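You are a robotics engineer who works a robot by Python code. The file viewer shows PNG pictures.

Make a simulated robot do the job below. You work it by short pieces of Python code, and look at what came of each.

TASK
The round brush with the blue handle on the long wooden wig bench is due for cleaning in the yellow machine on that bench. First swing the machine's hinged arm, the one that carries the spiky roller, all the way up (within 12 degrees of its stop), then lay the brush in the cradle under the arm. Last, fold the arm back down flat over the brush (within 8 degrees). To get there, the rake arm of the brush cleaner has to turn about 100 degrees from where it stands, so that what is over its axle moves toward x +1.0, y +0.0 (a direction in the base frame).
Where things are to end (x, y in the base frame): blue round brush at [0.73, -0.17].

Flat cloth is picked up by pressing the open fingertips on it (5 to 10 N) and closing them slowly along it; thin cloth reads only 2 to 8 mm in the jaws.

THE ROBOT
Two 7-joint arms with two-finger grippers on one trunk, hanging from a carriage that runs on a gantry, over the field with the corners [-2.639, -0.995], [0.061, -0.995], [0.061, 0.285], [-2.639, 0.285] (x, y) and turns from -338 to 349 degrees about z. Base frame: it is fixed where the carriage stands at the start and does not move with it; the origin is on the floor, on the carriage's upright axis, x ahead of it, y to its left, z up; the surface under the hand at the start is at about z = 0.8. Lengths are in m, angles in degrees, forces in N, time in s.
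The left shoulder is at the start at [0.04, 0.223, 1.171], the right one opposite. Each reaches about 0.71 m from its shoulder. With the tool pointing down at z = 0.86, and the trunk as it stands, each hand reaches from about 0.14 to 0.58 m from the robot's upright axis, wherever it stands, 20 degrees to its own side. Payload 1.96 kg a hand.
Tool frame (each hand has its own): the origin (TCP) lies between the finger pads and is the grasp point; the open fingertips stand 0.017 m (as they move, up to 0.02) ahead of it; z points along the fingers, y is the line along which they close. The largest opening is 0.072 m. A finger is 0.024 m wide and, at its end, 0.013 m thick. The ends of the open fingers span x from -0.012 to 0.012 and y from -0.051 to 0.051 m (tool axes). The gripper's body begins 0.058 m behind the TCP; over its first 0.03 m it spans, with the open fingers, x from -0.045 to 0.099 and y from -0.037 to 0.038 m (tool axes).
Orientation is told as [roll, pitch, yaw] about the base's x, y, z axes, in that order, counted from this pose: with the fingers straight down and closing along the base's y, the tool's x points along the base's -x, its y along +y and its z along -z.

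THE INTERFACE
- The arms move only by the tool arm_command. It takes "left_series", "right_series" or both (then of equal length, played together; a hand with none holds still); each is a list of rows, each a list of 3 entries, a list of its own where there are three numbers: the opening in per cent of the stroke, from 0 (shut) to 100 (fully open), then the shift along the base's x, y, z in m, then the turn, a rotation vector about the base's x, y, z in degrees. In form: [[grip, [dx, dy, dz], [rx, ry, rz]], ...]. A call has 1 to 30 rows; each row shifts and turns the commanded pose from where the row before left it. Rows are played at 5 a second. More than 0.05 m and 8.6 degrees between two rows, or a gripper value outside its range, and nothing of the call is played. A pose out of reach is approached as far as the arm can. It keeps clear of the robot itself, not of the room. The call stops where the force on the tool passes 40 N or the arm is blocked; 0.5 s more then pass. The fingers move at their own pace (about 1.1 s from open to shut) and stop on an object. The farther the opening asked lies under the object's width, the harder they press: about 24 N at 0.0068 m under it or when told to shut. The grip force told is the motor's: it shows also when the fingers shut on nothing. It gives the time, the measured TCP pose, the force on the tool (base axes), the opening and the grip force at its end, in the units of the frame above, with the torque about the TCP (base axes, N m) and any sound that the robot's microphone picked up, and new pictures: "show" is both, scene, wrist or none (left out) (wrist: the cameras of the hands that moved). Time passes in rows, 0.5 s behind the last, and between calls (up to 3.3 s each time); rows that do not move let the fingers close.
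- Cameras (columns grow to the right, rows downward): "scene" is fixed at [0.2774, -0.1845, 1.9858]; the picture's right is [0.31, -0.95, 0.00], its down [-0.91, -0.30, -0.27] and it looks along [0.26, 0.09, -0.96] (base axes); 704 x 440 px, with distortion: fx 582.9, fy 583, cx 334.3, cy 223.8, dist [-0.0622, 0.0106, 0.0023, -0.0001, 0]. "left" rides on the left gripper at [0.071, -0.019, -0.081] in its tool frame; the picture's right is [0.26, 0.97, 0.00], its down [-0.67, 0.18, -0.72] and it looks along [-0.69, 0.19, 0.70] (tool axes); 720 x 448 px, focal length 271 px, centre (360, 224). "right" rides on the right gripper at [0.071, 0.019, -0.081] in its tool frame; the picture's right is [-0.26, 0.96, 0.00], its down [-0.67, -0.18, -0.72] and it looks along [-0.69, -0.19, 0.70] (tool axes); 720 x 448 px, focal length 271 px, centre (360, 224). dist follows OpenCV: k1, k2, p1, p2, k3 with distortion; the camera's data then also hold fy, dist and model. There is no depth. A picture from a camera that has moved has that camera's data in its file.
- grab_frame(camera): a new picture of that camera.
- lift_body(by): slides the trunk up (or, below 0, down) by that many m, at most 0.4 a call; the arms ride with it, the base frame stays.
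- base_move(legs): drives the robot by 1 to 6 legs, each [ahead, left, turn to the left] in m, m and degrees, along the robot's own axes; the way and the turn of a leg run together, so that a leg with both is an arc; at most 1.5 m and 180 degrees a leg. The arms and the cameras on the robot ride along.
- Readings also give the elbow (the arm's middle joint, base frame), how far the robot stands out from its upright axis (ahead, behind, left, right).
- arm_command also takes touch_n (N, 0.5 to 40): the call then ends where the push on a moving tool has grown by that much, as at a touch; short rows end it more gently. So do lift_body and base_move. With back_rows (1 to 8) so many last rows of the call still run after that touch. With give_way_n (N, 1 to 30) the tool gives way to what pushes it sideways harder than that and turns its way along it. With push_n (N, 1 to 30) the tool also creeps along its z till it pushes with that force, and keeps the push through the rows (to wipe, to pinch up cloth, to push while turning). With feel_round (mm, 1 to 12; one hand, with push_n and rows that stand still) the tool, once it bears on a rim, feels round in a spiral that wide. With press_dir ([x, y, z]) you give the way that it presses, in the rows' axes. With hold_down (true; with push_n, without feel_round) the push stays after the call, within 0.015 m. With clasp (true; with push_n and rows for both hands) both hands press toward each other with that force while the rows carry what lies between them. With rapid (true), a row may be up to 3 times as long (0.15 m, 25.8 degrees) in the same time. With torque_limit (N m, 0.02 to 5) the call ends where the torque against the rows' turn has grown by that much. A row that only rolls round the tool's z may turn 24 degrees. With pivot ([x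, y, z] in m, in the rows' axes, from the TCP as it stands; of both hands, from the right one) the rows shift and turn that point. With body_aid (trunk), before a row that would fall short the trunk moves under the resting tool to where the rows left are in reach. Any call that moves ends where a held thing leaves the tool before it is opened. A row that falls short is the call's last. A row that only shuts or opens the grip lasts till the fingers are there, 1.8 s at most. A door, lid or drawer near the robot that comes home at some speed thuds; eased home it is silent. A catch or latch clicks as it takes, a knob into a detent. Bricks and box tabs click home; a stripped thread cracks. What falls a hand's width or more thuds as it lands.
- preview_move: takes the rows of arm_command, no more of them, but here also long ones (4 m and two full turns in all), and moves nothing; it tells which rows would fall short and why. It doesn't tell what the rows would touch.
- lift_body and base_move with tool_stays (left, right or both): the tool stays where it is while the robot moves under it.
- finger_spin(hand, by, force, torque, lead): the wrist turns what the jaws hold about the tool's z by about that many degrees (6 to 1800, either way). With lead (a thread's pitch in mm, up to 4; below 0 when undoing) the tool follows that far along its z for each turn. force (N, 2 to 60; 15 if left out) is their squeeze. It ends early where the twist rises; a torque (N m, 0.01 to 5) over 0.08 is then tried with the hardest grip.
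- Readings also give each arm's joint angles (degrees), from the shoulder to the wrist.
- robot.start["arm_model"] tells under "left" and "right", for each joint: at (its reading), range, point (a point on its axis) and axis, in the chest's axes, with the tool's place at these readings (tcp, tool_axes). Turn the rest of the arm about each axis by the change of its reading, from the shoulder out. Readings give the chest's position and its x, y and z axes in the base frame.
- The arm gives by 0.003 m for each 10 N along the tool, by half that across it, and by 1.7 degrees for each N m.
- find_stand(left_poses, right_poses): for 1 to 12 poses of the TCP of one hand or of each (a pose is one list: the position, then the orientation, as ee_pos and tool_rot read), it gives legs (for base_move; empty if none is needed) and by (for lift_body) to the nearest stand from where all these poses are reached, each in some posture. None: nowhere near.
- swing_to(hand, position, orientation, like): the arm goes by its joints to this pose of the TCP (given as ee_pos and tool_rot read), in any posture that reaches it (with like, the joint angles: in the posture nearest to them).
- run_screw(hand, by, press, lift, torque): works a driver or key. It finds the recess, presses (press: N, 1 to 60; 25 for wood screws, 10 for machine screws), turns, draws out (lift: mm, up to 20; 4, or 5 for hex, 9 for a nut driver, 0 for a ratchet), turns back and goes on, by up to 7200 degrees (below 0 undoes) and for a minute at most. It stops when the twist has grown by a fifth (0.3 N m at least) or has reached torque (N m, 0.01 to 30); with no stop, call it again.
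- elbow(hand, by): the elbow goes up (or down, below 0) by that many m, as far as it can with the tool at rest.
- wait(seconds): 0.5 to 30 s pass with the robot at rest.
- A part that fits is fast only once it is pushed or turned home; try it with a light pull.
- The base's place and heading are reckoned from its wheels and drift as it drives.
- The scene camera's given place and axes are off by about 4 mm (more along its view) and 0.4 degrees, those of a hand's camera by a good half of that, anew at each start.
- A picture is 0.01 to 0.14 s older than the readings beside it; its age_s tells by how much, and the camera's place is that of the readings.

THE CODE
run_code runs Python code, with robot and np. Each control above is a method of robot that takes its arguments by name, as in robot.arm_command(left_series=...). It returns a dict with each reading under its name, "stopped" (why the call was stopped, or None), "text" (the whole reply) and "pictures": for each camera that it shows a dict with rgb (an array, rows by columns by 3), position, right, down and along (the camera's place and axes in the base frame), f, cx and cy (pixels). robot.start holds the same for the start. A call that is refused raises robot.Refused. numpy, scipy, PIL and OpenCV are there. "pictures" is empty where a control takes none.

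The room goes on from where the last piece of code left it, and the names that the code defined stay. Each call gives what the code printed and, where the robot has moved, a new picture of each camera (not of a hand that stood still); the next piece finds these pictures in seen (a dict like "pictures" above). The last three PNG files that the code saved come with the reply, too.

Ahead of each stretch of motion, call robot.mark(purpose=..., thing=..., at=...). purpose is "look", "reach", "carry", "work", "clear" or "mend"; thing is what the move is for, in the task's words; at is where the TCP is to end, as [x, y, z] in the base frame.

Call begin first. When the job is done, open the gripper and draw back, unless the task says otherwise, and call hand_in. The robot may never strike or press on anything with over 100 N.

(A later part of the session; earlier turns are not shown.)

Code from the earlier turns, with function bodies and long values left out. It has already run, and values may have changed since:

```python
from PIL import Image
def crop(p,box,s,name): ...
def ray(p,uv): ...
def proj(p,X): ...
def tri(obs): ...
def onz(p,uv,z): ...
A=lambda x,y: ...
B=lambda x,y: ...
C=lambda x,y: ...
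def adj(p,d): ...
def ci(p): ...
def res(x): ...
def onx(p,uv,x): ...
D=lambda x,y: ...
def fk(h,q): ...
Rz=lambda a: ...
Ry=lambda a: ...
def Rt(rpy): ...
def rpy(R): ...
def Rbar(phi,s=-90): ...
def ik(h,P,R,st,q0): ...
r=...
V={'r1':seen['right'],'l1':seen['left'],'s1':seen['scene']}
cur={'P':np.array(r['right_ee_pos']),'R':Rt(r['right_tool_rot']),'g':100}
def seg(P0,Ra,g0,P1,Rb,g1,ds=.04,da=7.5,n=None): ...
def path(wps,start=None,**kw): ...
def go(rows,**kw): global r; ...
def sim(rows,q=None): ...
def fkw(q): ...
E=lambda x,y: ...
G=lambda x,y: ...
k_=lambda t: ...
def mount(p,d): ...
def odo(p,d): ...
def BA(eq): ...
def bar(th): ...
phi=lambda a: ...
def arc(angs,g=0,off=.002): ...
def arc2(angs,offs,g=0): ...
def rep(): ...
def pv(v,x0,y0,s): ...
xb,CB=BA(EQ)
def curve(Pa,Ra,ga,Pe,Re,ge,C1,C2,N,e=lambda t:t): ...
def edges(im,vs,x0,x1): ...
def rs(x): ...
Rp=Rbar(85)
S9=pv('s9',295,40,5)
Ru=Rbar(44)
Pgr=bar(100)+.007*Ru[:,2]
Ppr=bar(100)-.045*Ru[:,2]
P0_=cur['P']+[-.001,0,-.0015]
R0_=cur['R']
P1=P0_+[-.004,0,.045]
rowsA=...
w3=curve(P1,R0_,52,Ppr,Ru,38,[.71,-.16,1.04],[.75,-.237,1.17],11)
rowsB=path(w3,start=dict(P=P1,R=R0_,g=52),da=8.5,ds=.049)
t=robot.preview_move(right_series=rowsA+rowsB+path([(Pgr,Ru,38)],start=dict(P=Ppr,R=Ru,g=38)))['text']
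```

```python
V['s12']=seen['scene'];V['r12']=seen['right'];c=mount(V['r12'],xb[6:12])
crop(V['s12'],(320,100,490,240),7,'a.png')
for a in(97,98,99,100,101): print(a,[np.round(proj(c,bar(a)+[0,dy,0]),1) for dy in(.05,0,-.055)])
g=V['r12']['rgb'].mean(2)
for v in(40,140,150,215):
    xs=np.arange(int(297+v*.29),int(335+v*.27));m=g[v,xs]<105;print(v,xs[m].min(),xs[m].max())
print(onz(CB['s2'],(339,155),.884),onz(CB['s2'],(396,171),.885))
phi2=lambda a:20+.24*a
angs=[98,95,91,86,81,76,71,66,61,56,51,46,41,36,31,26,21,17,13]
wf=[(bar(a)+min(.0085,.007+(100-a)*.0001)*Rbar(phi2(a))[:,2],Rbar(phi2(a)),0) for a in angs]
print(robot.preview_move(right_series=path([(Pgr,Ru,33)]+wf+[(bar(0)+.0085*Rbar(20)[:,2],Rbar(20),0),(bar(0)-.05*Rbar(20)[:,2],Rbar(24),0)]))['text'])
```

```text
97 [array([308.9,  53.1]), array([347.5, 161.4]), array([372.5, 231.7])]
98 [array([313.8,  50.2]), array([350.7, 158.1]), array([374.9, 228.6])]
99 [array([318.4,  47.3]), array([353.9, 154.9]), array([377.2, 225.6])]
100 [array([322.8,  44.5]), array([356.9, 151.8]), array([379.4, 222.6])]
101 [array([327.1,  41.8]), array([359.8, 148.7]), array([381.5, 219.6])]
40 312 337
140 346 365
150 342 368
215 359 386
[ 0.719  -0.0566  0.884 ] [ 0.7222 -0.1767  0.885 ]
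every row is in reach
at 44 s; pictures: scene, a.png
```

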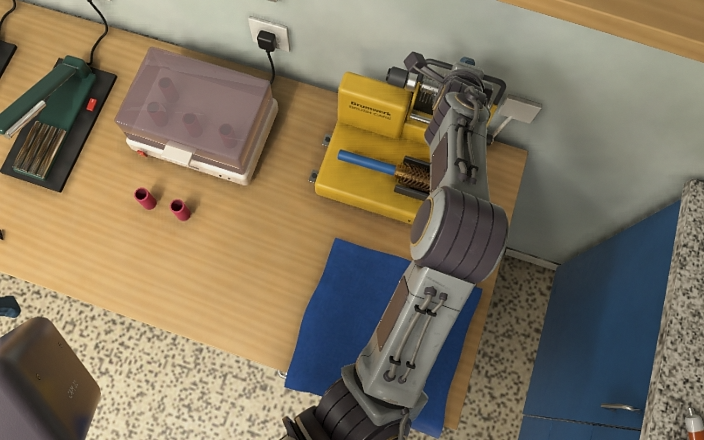

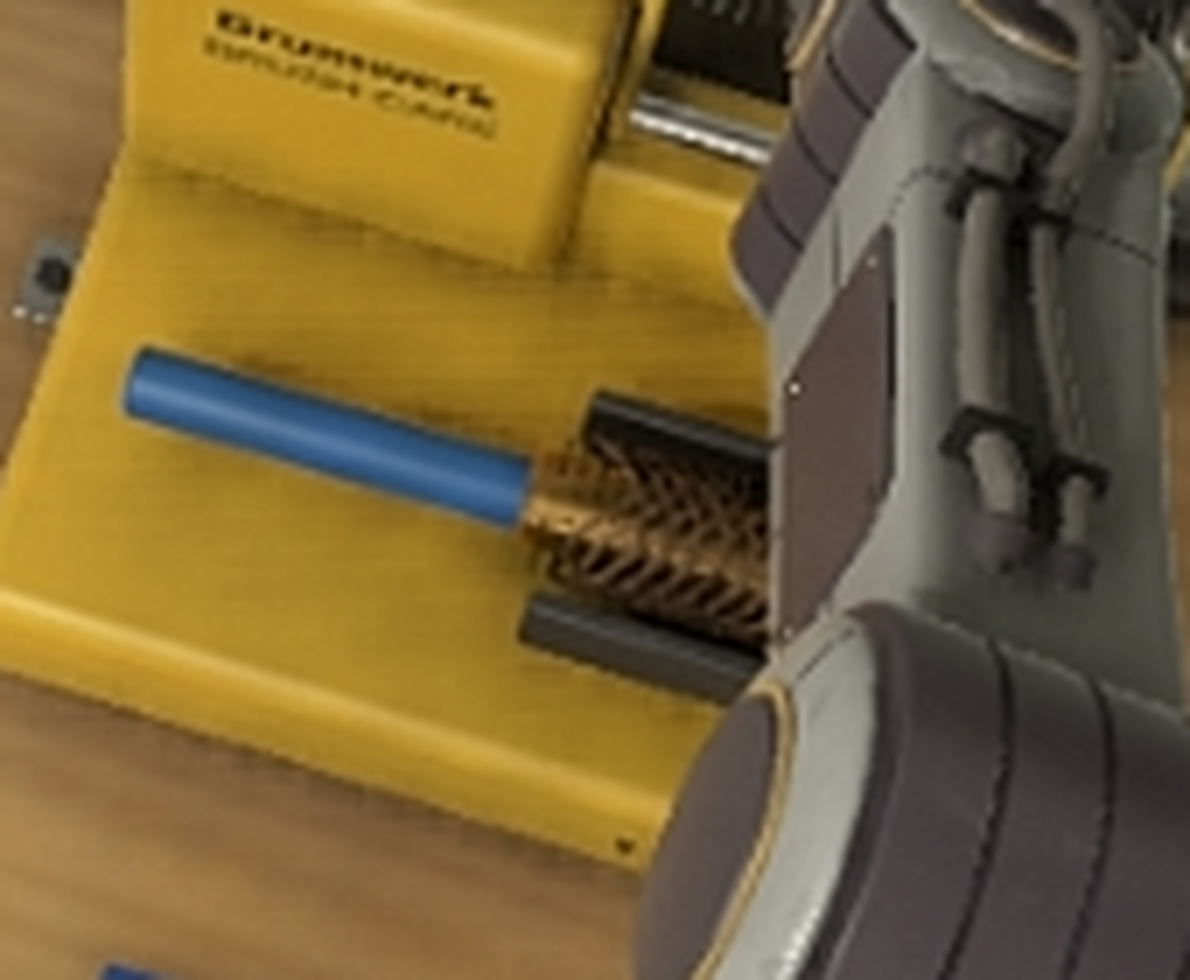

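```python
Pgr=bar(99.5)+.007*Ru[:,2]+[0,0,-.001]
robot.mark(purpose='reach',thing='rake arm of the brush cleaner',at=Pgr.tolist())
go(path([(Pgr-.008*Ru[:,2],Ru,32,dict(n=3)),(Pgr,Ru,32)])+[[0,[0,0,0],[0,0,0]]]);rep()
if not r['stopped'] and np.linalg.norm(r['right_force'])<12:
    robot.mark(purpose='work',thing='rake arm of the brush cleaner',at=(bar(0)+.0085*Rbar(20)[:,2]).tolist())
    p=robot.grab_frame(camera='right');Image.fromarray(p['pictures']['right']['rgb']).save('a.png')
    go(path(wf));rep()
```

```text
time_s: 47.1
right_ee_pos: [0.8569, -0.2389, 1.0976]
right_tool_rot: [46.1, 0.3, -90.1]
right_force: [-1.1, 0.4, -0.1]
right_wrist_torque: [0.0, 0.01, -0.08]
right_width: 0.0001
right_finger_force: 19.4
right_joint angles: [139.7, 49.4, -29.5, 67.1, 7.2, -6.6, 81.6]
right_elbow: [0.4991, -0.2556, 1.3585]
right joints allow a turn about the tool's z of: [140.0, -360.0]
chest position: [0.0518, -0.1389, 1.2527]
cmd [ 0.8559 -0.237   1.0972] [ 46.  -0. -90.]
tcp ang 102.35105108936423 R 0.16082216886984196 f out -0.33297648188875967 f tan -1.053150826097091
time_s: 50.9
right_ee_pos: [0.678, -0.2361, 1.0005]
right_tool_rot: [64.9, -0.1, -90.0]
right_force: [0.1, 0.7, -1.6]
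right_wrist_torque: [-0.02, 0.01, -0.01]
right_width: 0.0001
right_finger_force: 22.1
right_joint angles: [135.0, 49.3, -34.8, 119.2, -4.3, 66.5, 82.9]
right_elbow: [0.4984, -0.2481, 1.347]
right joints allow a turn about the tool's z of: [130.0, -360.0]
chest position: [0.0522, -0.1388, 1.2517]
stopped in row 18 (right hand): the held thing left the tool; the commanded pose is now the measured one
cmd [ 0.678  -0.2361  1.0005] [ 64.9  -0.1 -90. ]
tcp ang 22.54944244231171 R 0.15646165664468717 f out -0.7059237538998048 f tan -1.4393302795675522
at 51 s; pictures: scene, right, a.png
```

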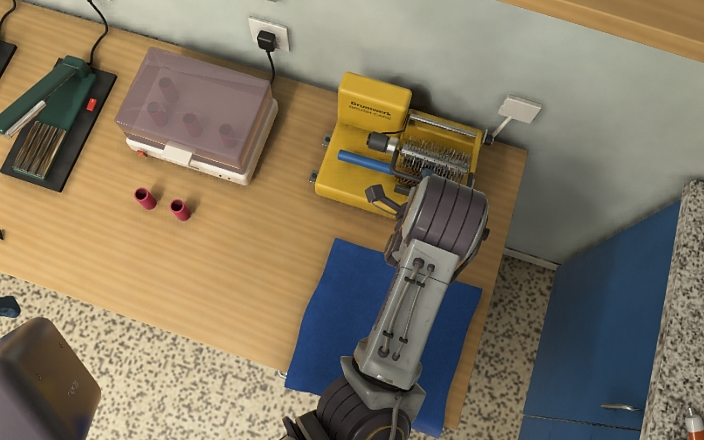

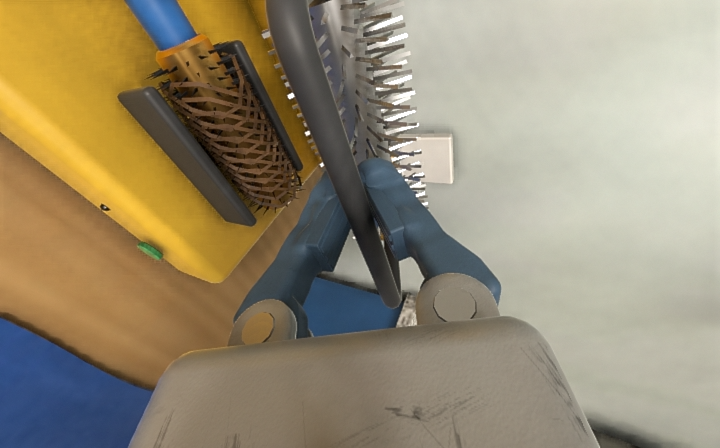

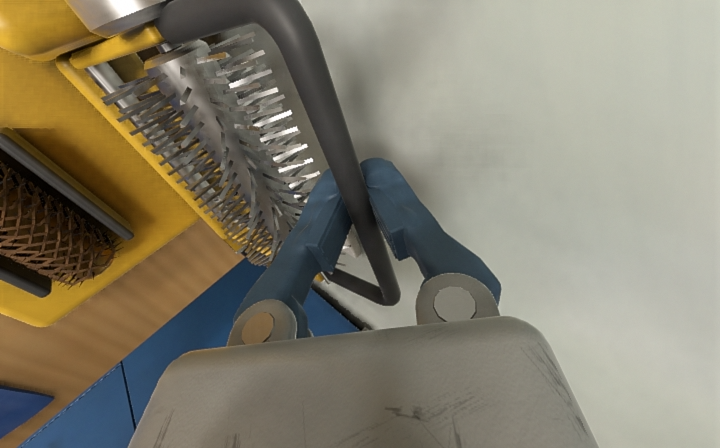

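```python
go(path([(bar(a)+.0085*Rbar(phi2(a))[:,2],Rbar(phi2(a)),0) for a in(19,16,13,10,7,5,3.5,2,1,0,-1,-2)]),touch_n=7);rep()
```

```text
time_s: 54.6
right_ee_pos: [0.6678, -0.2382, 0.9416]
right_tool_rot: [70.1, 0.0, -90.1]
right_force: [2.1, -0.1, 1.0]
right_wrist_torque: [-0.06, 0.02, 0.03]
right_width: 0.0001
right_finger_force: 22.5
right_joint angles: [108.8, 54.6, -17.4, 109.6, -11.0, 78.8, 80.4]
right_elbow: [0.5177, -0.2412, 1.2747]
right joints allow a turn about the tool's z of: [160.0, -360.0]
chest position: [0.0518, -0.1385, 1.2513]
stopped in row 12 (right hand): the force on the tool changed by as much as was asked; the commanded pose now lies on the row's line, as far along as the tool got
cmd [ 0.6678 -0.2382  0.9416] [ 70.1   0.  -90.1]
tcp ang 0.4073968669355728 R 0.1547039107456564 f out -2.0928365575211587 f tan 1.014906470322751
at 55 s; pictures: scene, right
```

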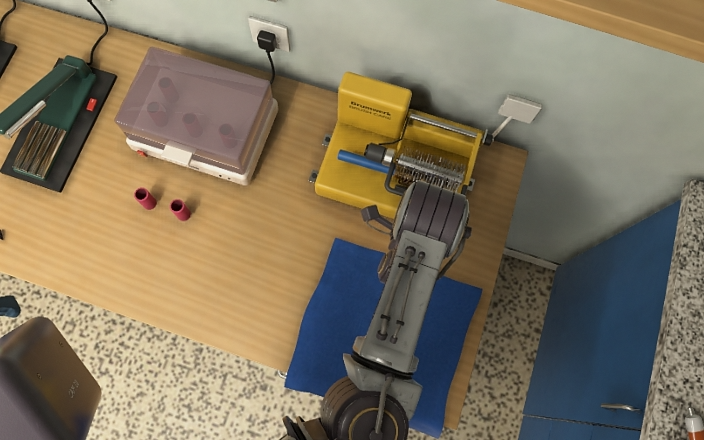

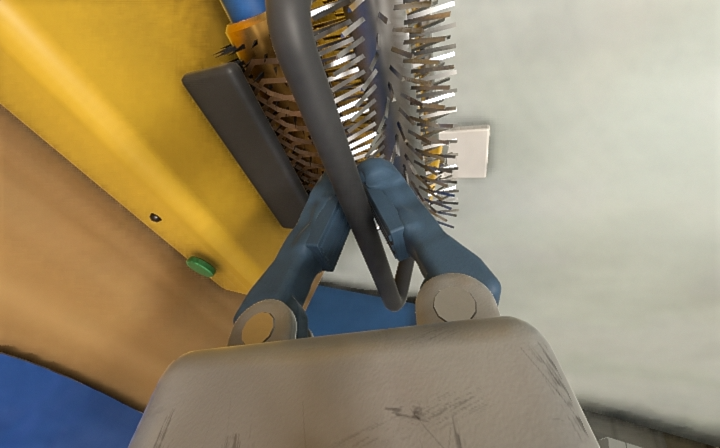

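```python
Rc=cur['R'];Pa=cur['P']-.003*Rc[:,2];Pq=cur['P']-.05*Rc[:,2];Pe=np.array([.55,-.235,.975])
rows=path([(Pa,Rc,20,dict(n=1))])+[[38,[0,0,0],[0,0,0]]]+path([(Pq,Rc,45,dict(n=3)),(Pe,Rbar(52),100,dict(n=5))],start=dict(P=Pa,R=Rc,g=38))
t=robot.preview_move(right_series=rows)['text'];print(t)
if 'every row' in t:
    robot.mark(purpose='clear',thing='rake arm of the brush cleaner',at=Pe.tolist());go(rows)
    p=robot.grab_frame(camera='scene')['pictures']['scene'];crop(p,(295,55,555,255),5,'a.png')
```

```text
every row is in reach
time_s: 57.9
right_ee_pos: [0.5482, -0.2333, 0.9734]
right_tool_rot: [38.2, 0.0, -89.9]
right_force: [0.2, 0.7, -0.5]
right_wrist_torque: [-0.02, 0.02, 0.03]
right_width: 0.0722
right_finger_force: 0.0
right_joint angles: [147.7, 47.5, -39.7, 140.6, 6.4, 53.4, 87.1]
right_elbow: [0.4819, -0.2684, 1.3768]
right joints allow a turn about the tool's z of: [90.0, -280.0]
chest position: [0.0514, -0.1385, 1.2514]
cmd [ 0.55  -0.235  0.975] [ 38.   0. -90.]
at 58 s; pictures: scene, right, a.png
```

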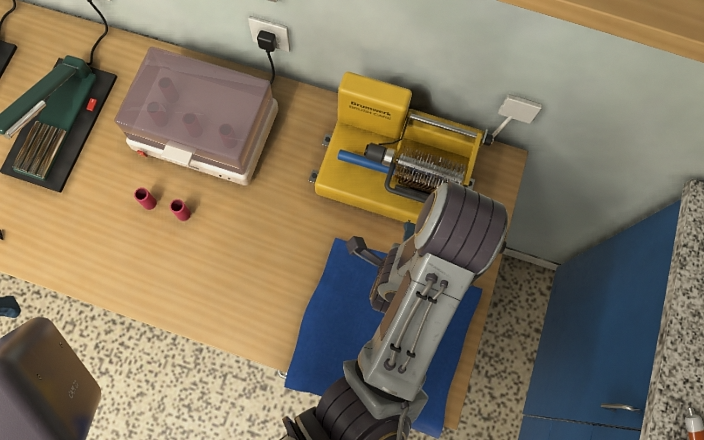

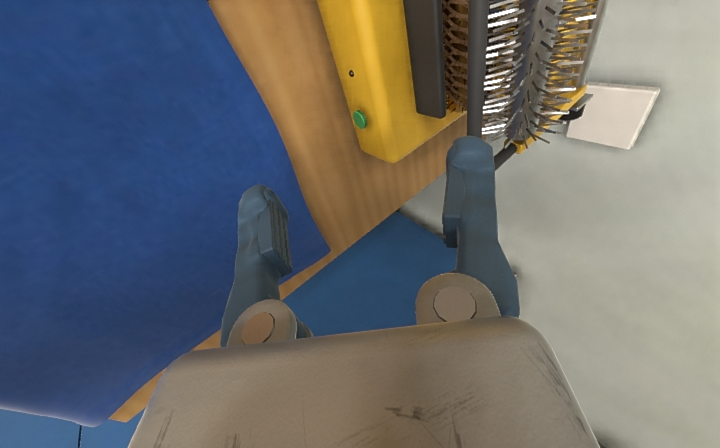

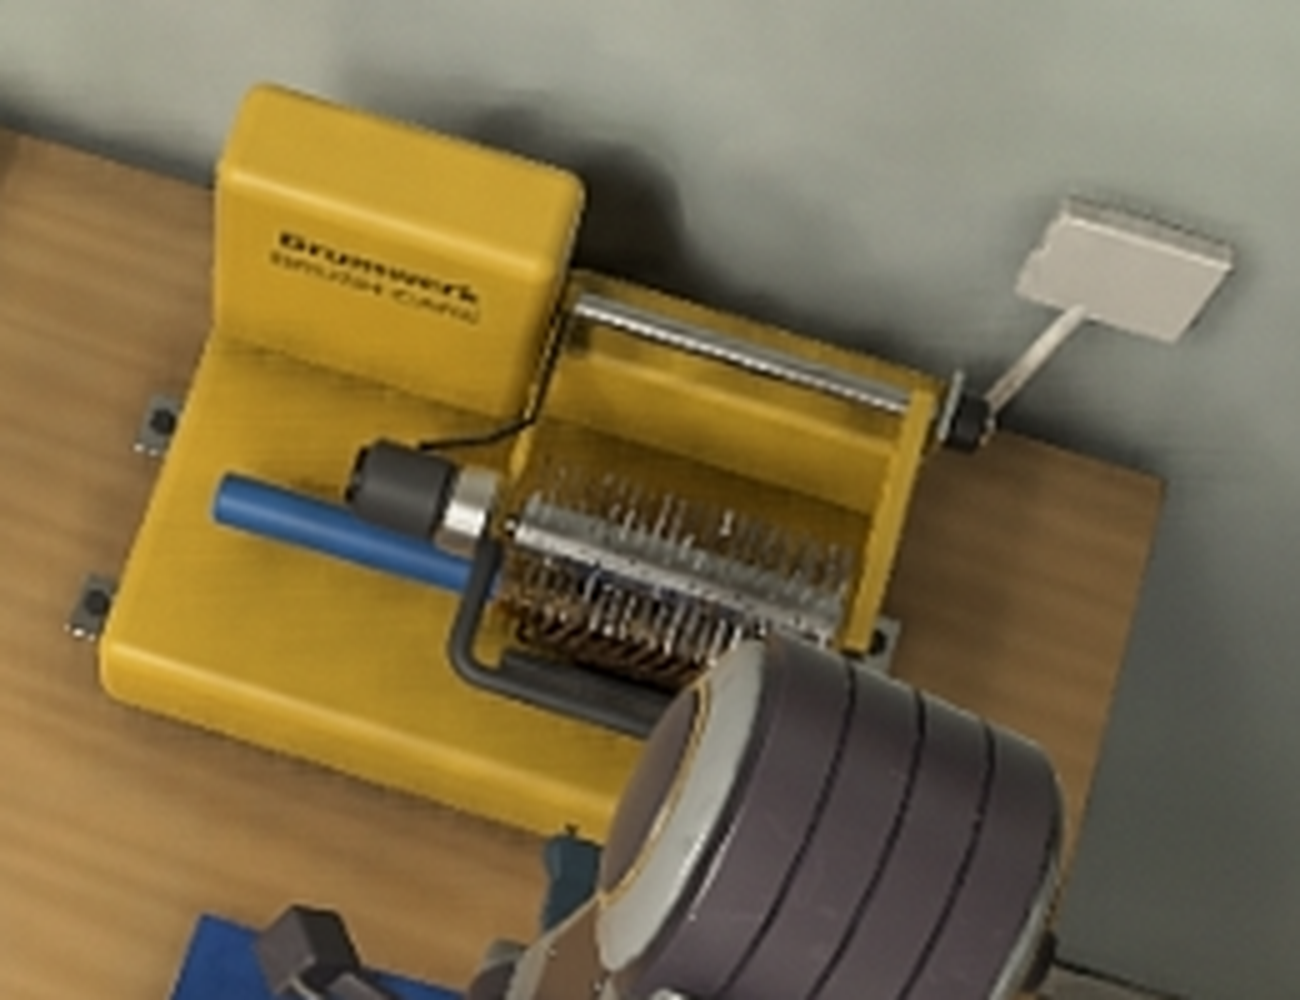

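```python
c=mount(seen['right'],xb[6:12])
for a in(0,1,2,4,8): print(a,[np.round(proj(c,bar(a)+[0,dy,0]),1) for dy in(.04,0,-.02)])
crop(seen['right'],(380,0,620,180),5,'a.png')
```

```text
0 [array([466.9,  10.8]), array([466. ,  90.3]), array([465.6, 121. ])]
1 [array([471.8,  10.3]), array([470.1,  90.9]), array([469.4, 121.8])]
2 [array([477. ,   9.8]), array([474.4,  91.4]), array([473.4, 122.6])]
4 [array([488. ,   8.6]), array([483.4,  92.3]), array([481.6, 124.1])]
8 [array([512.5,   5.6]), array([503.2,  93.9]), array([499.7, 127. ])]
at 58 s; pictures: a.png
```

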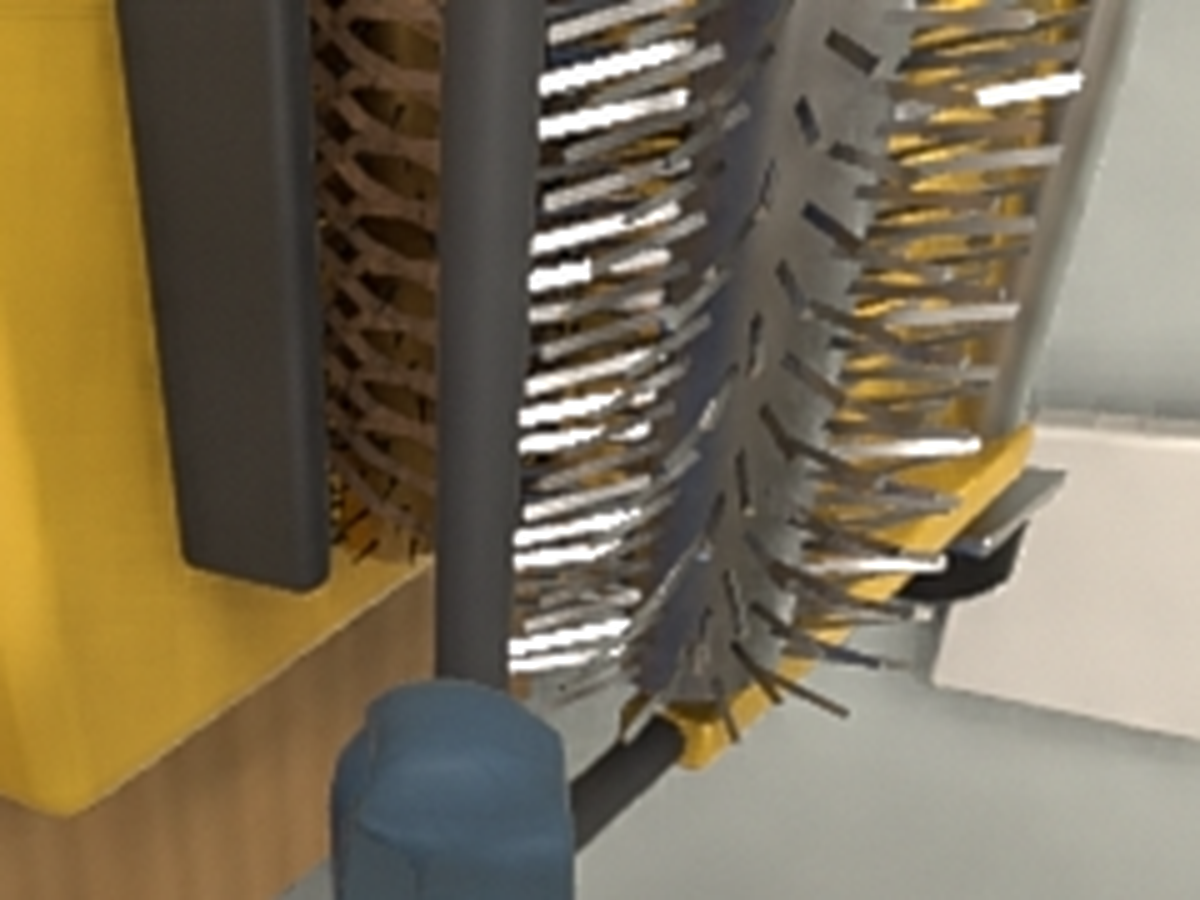

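Request:
hand_in()

```text
Handed in.
```

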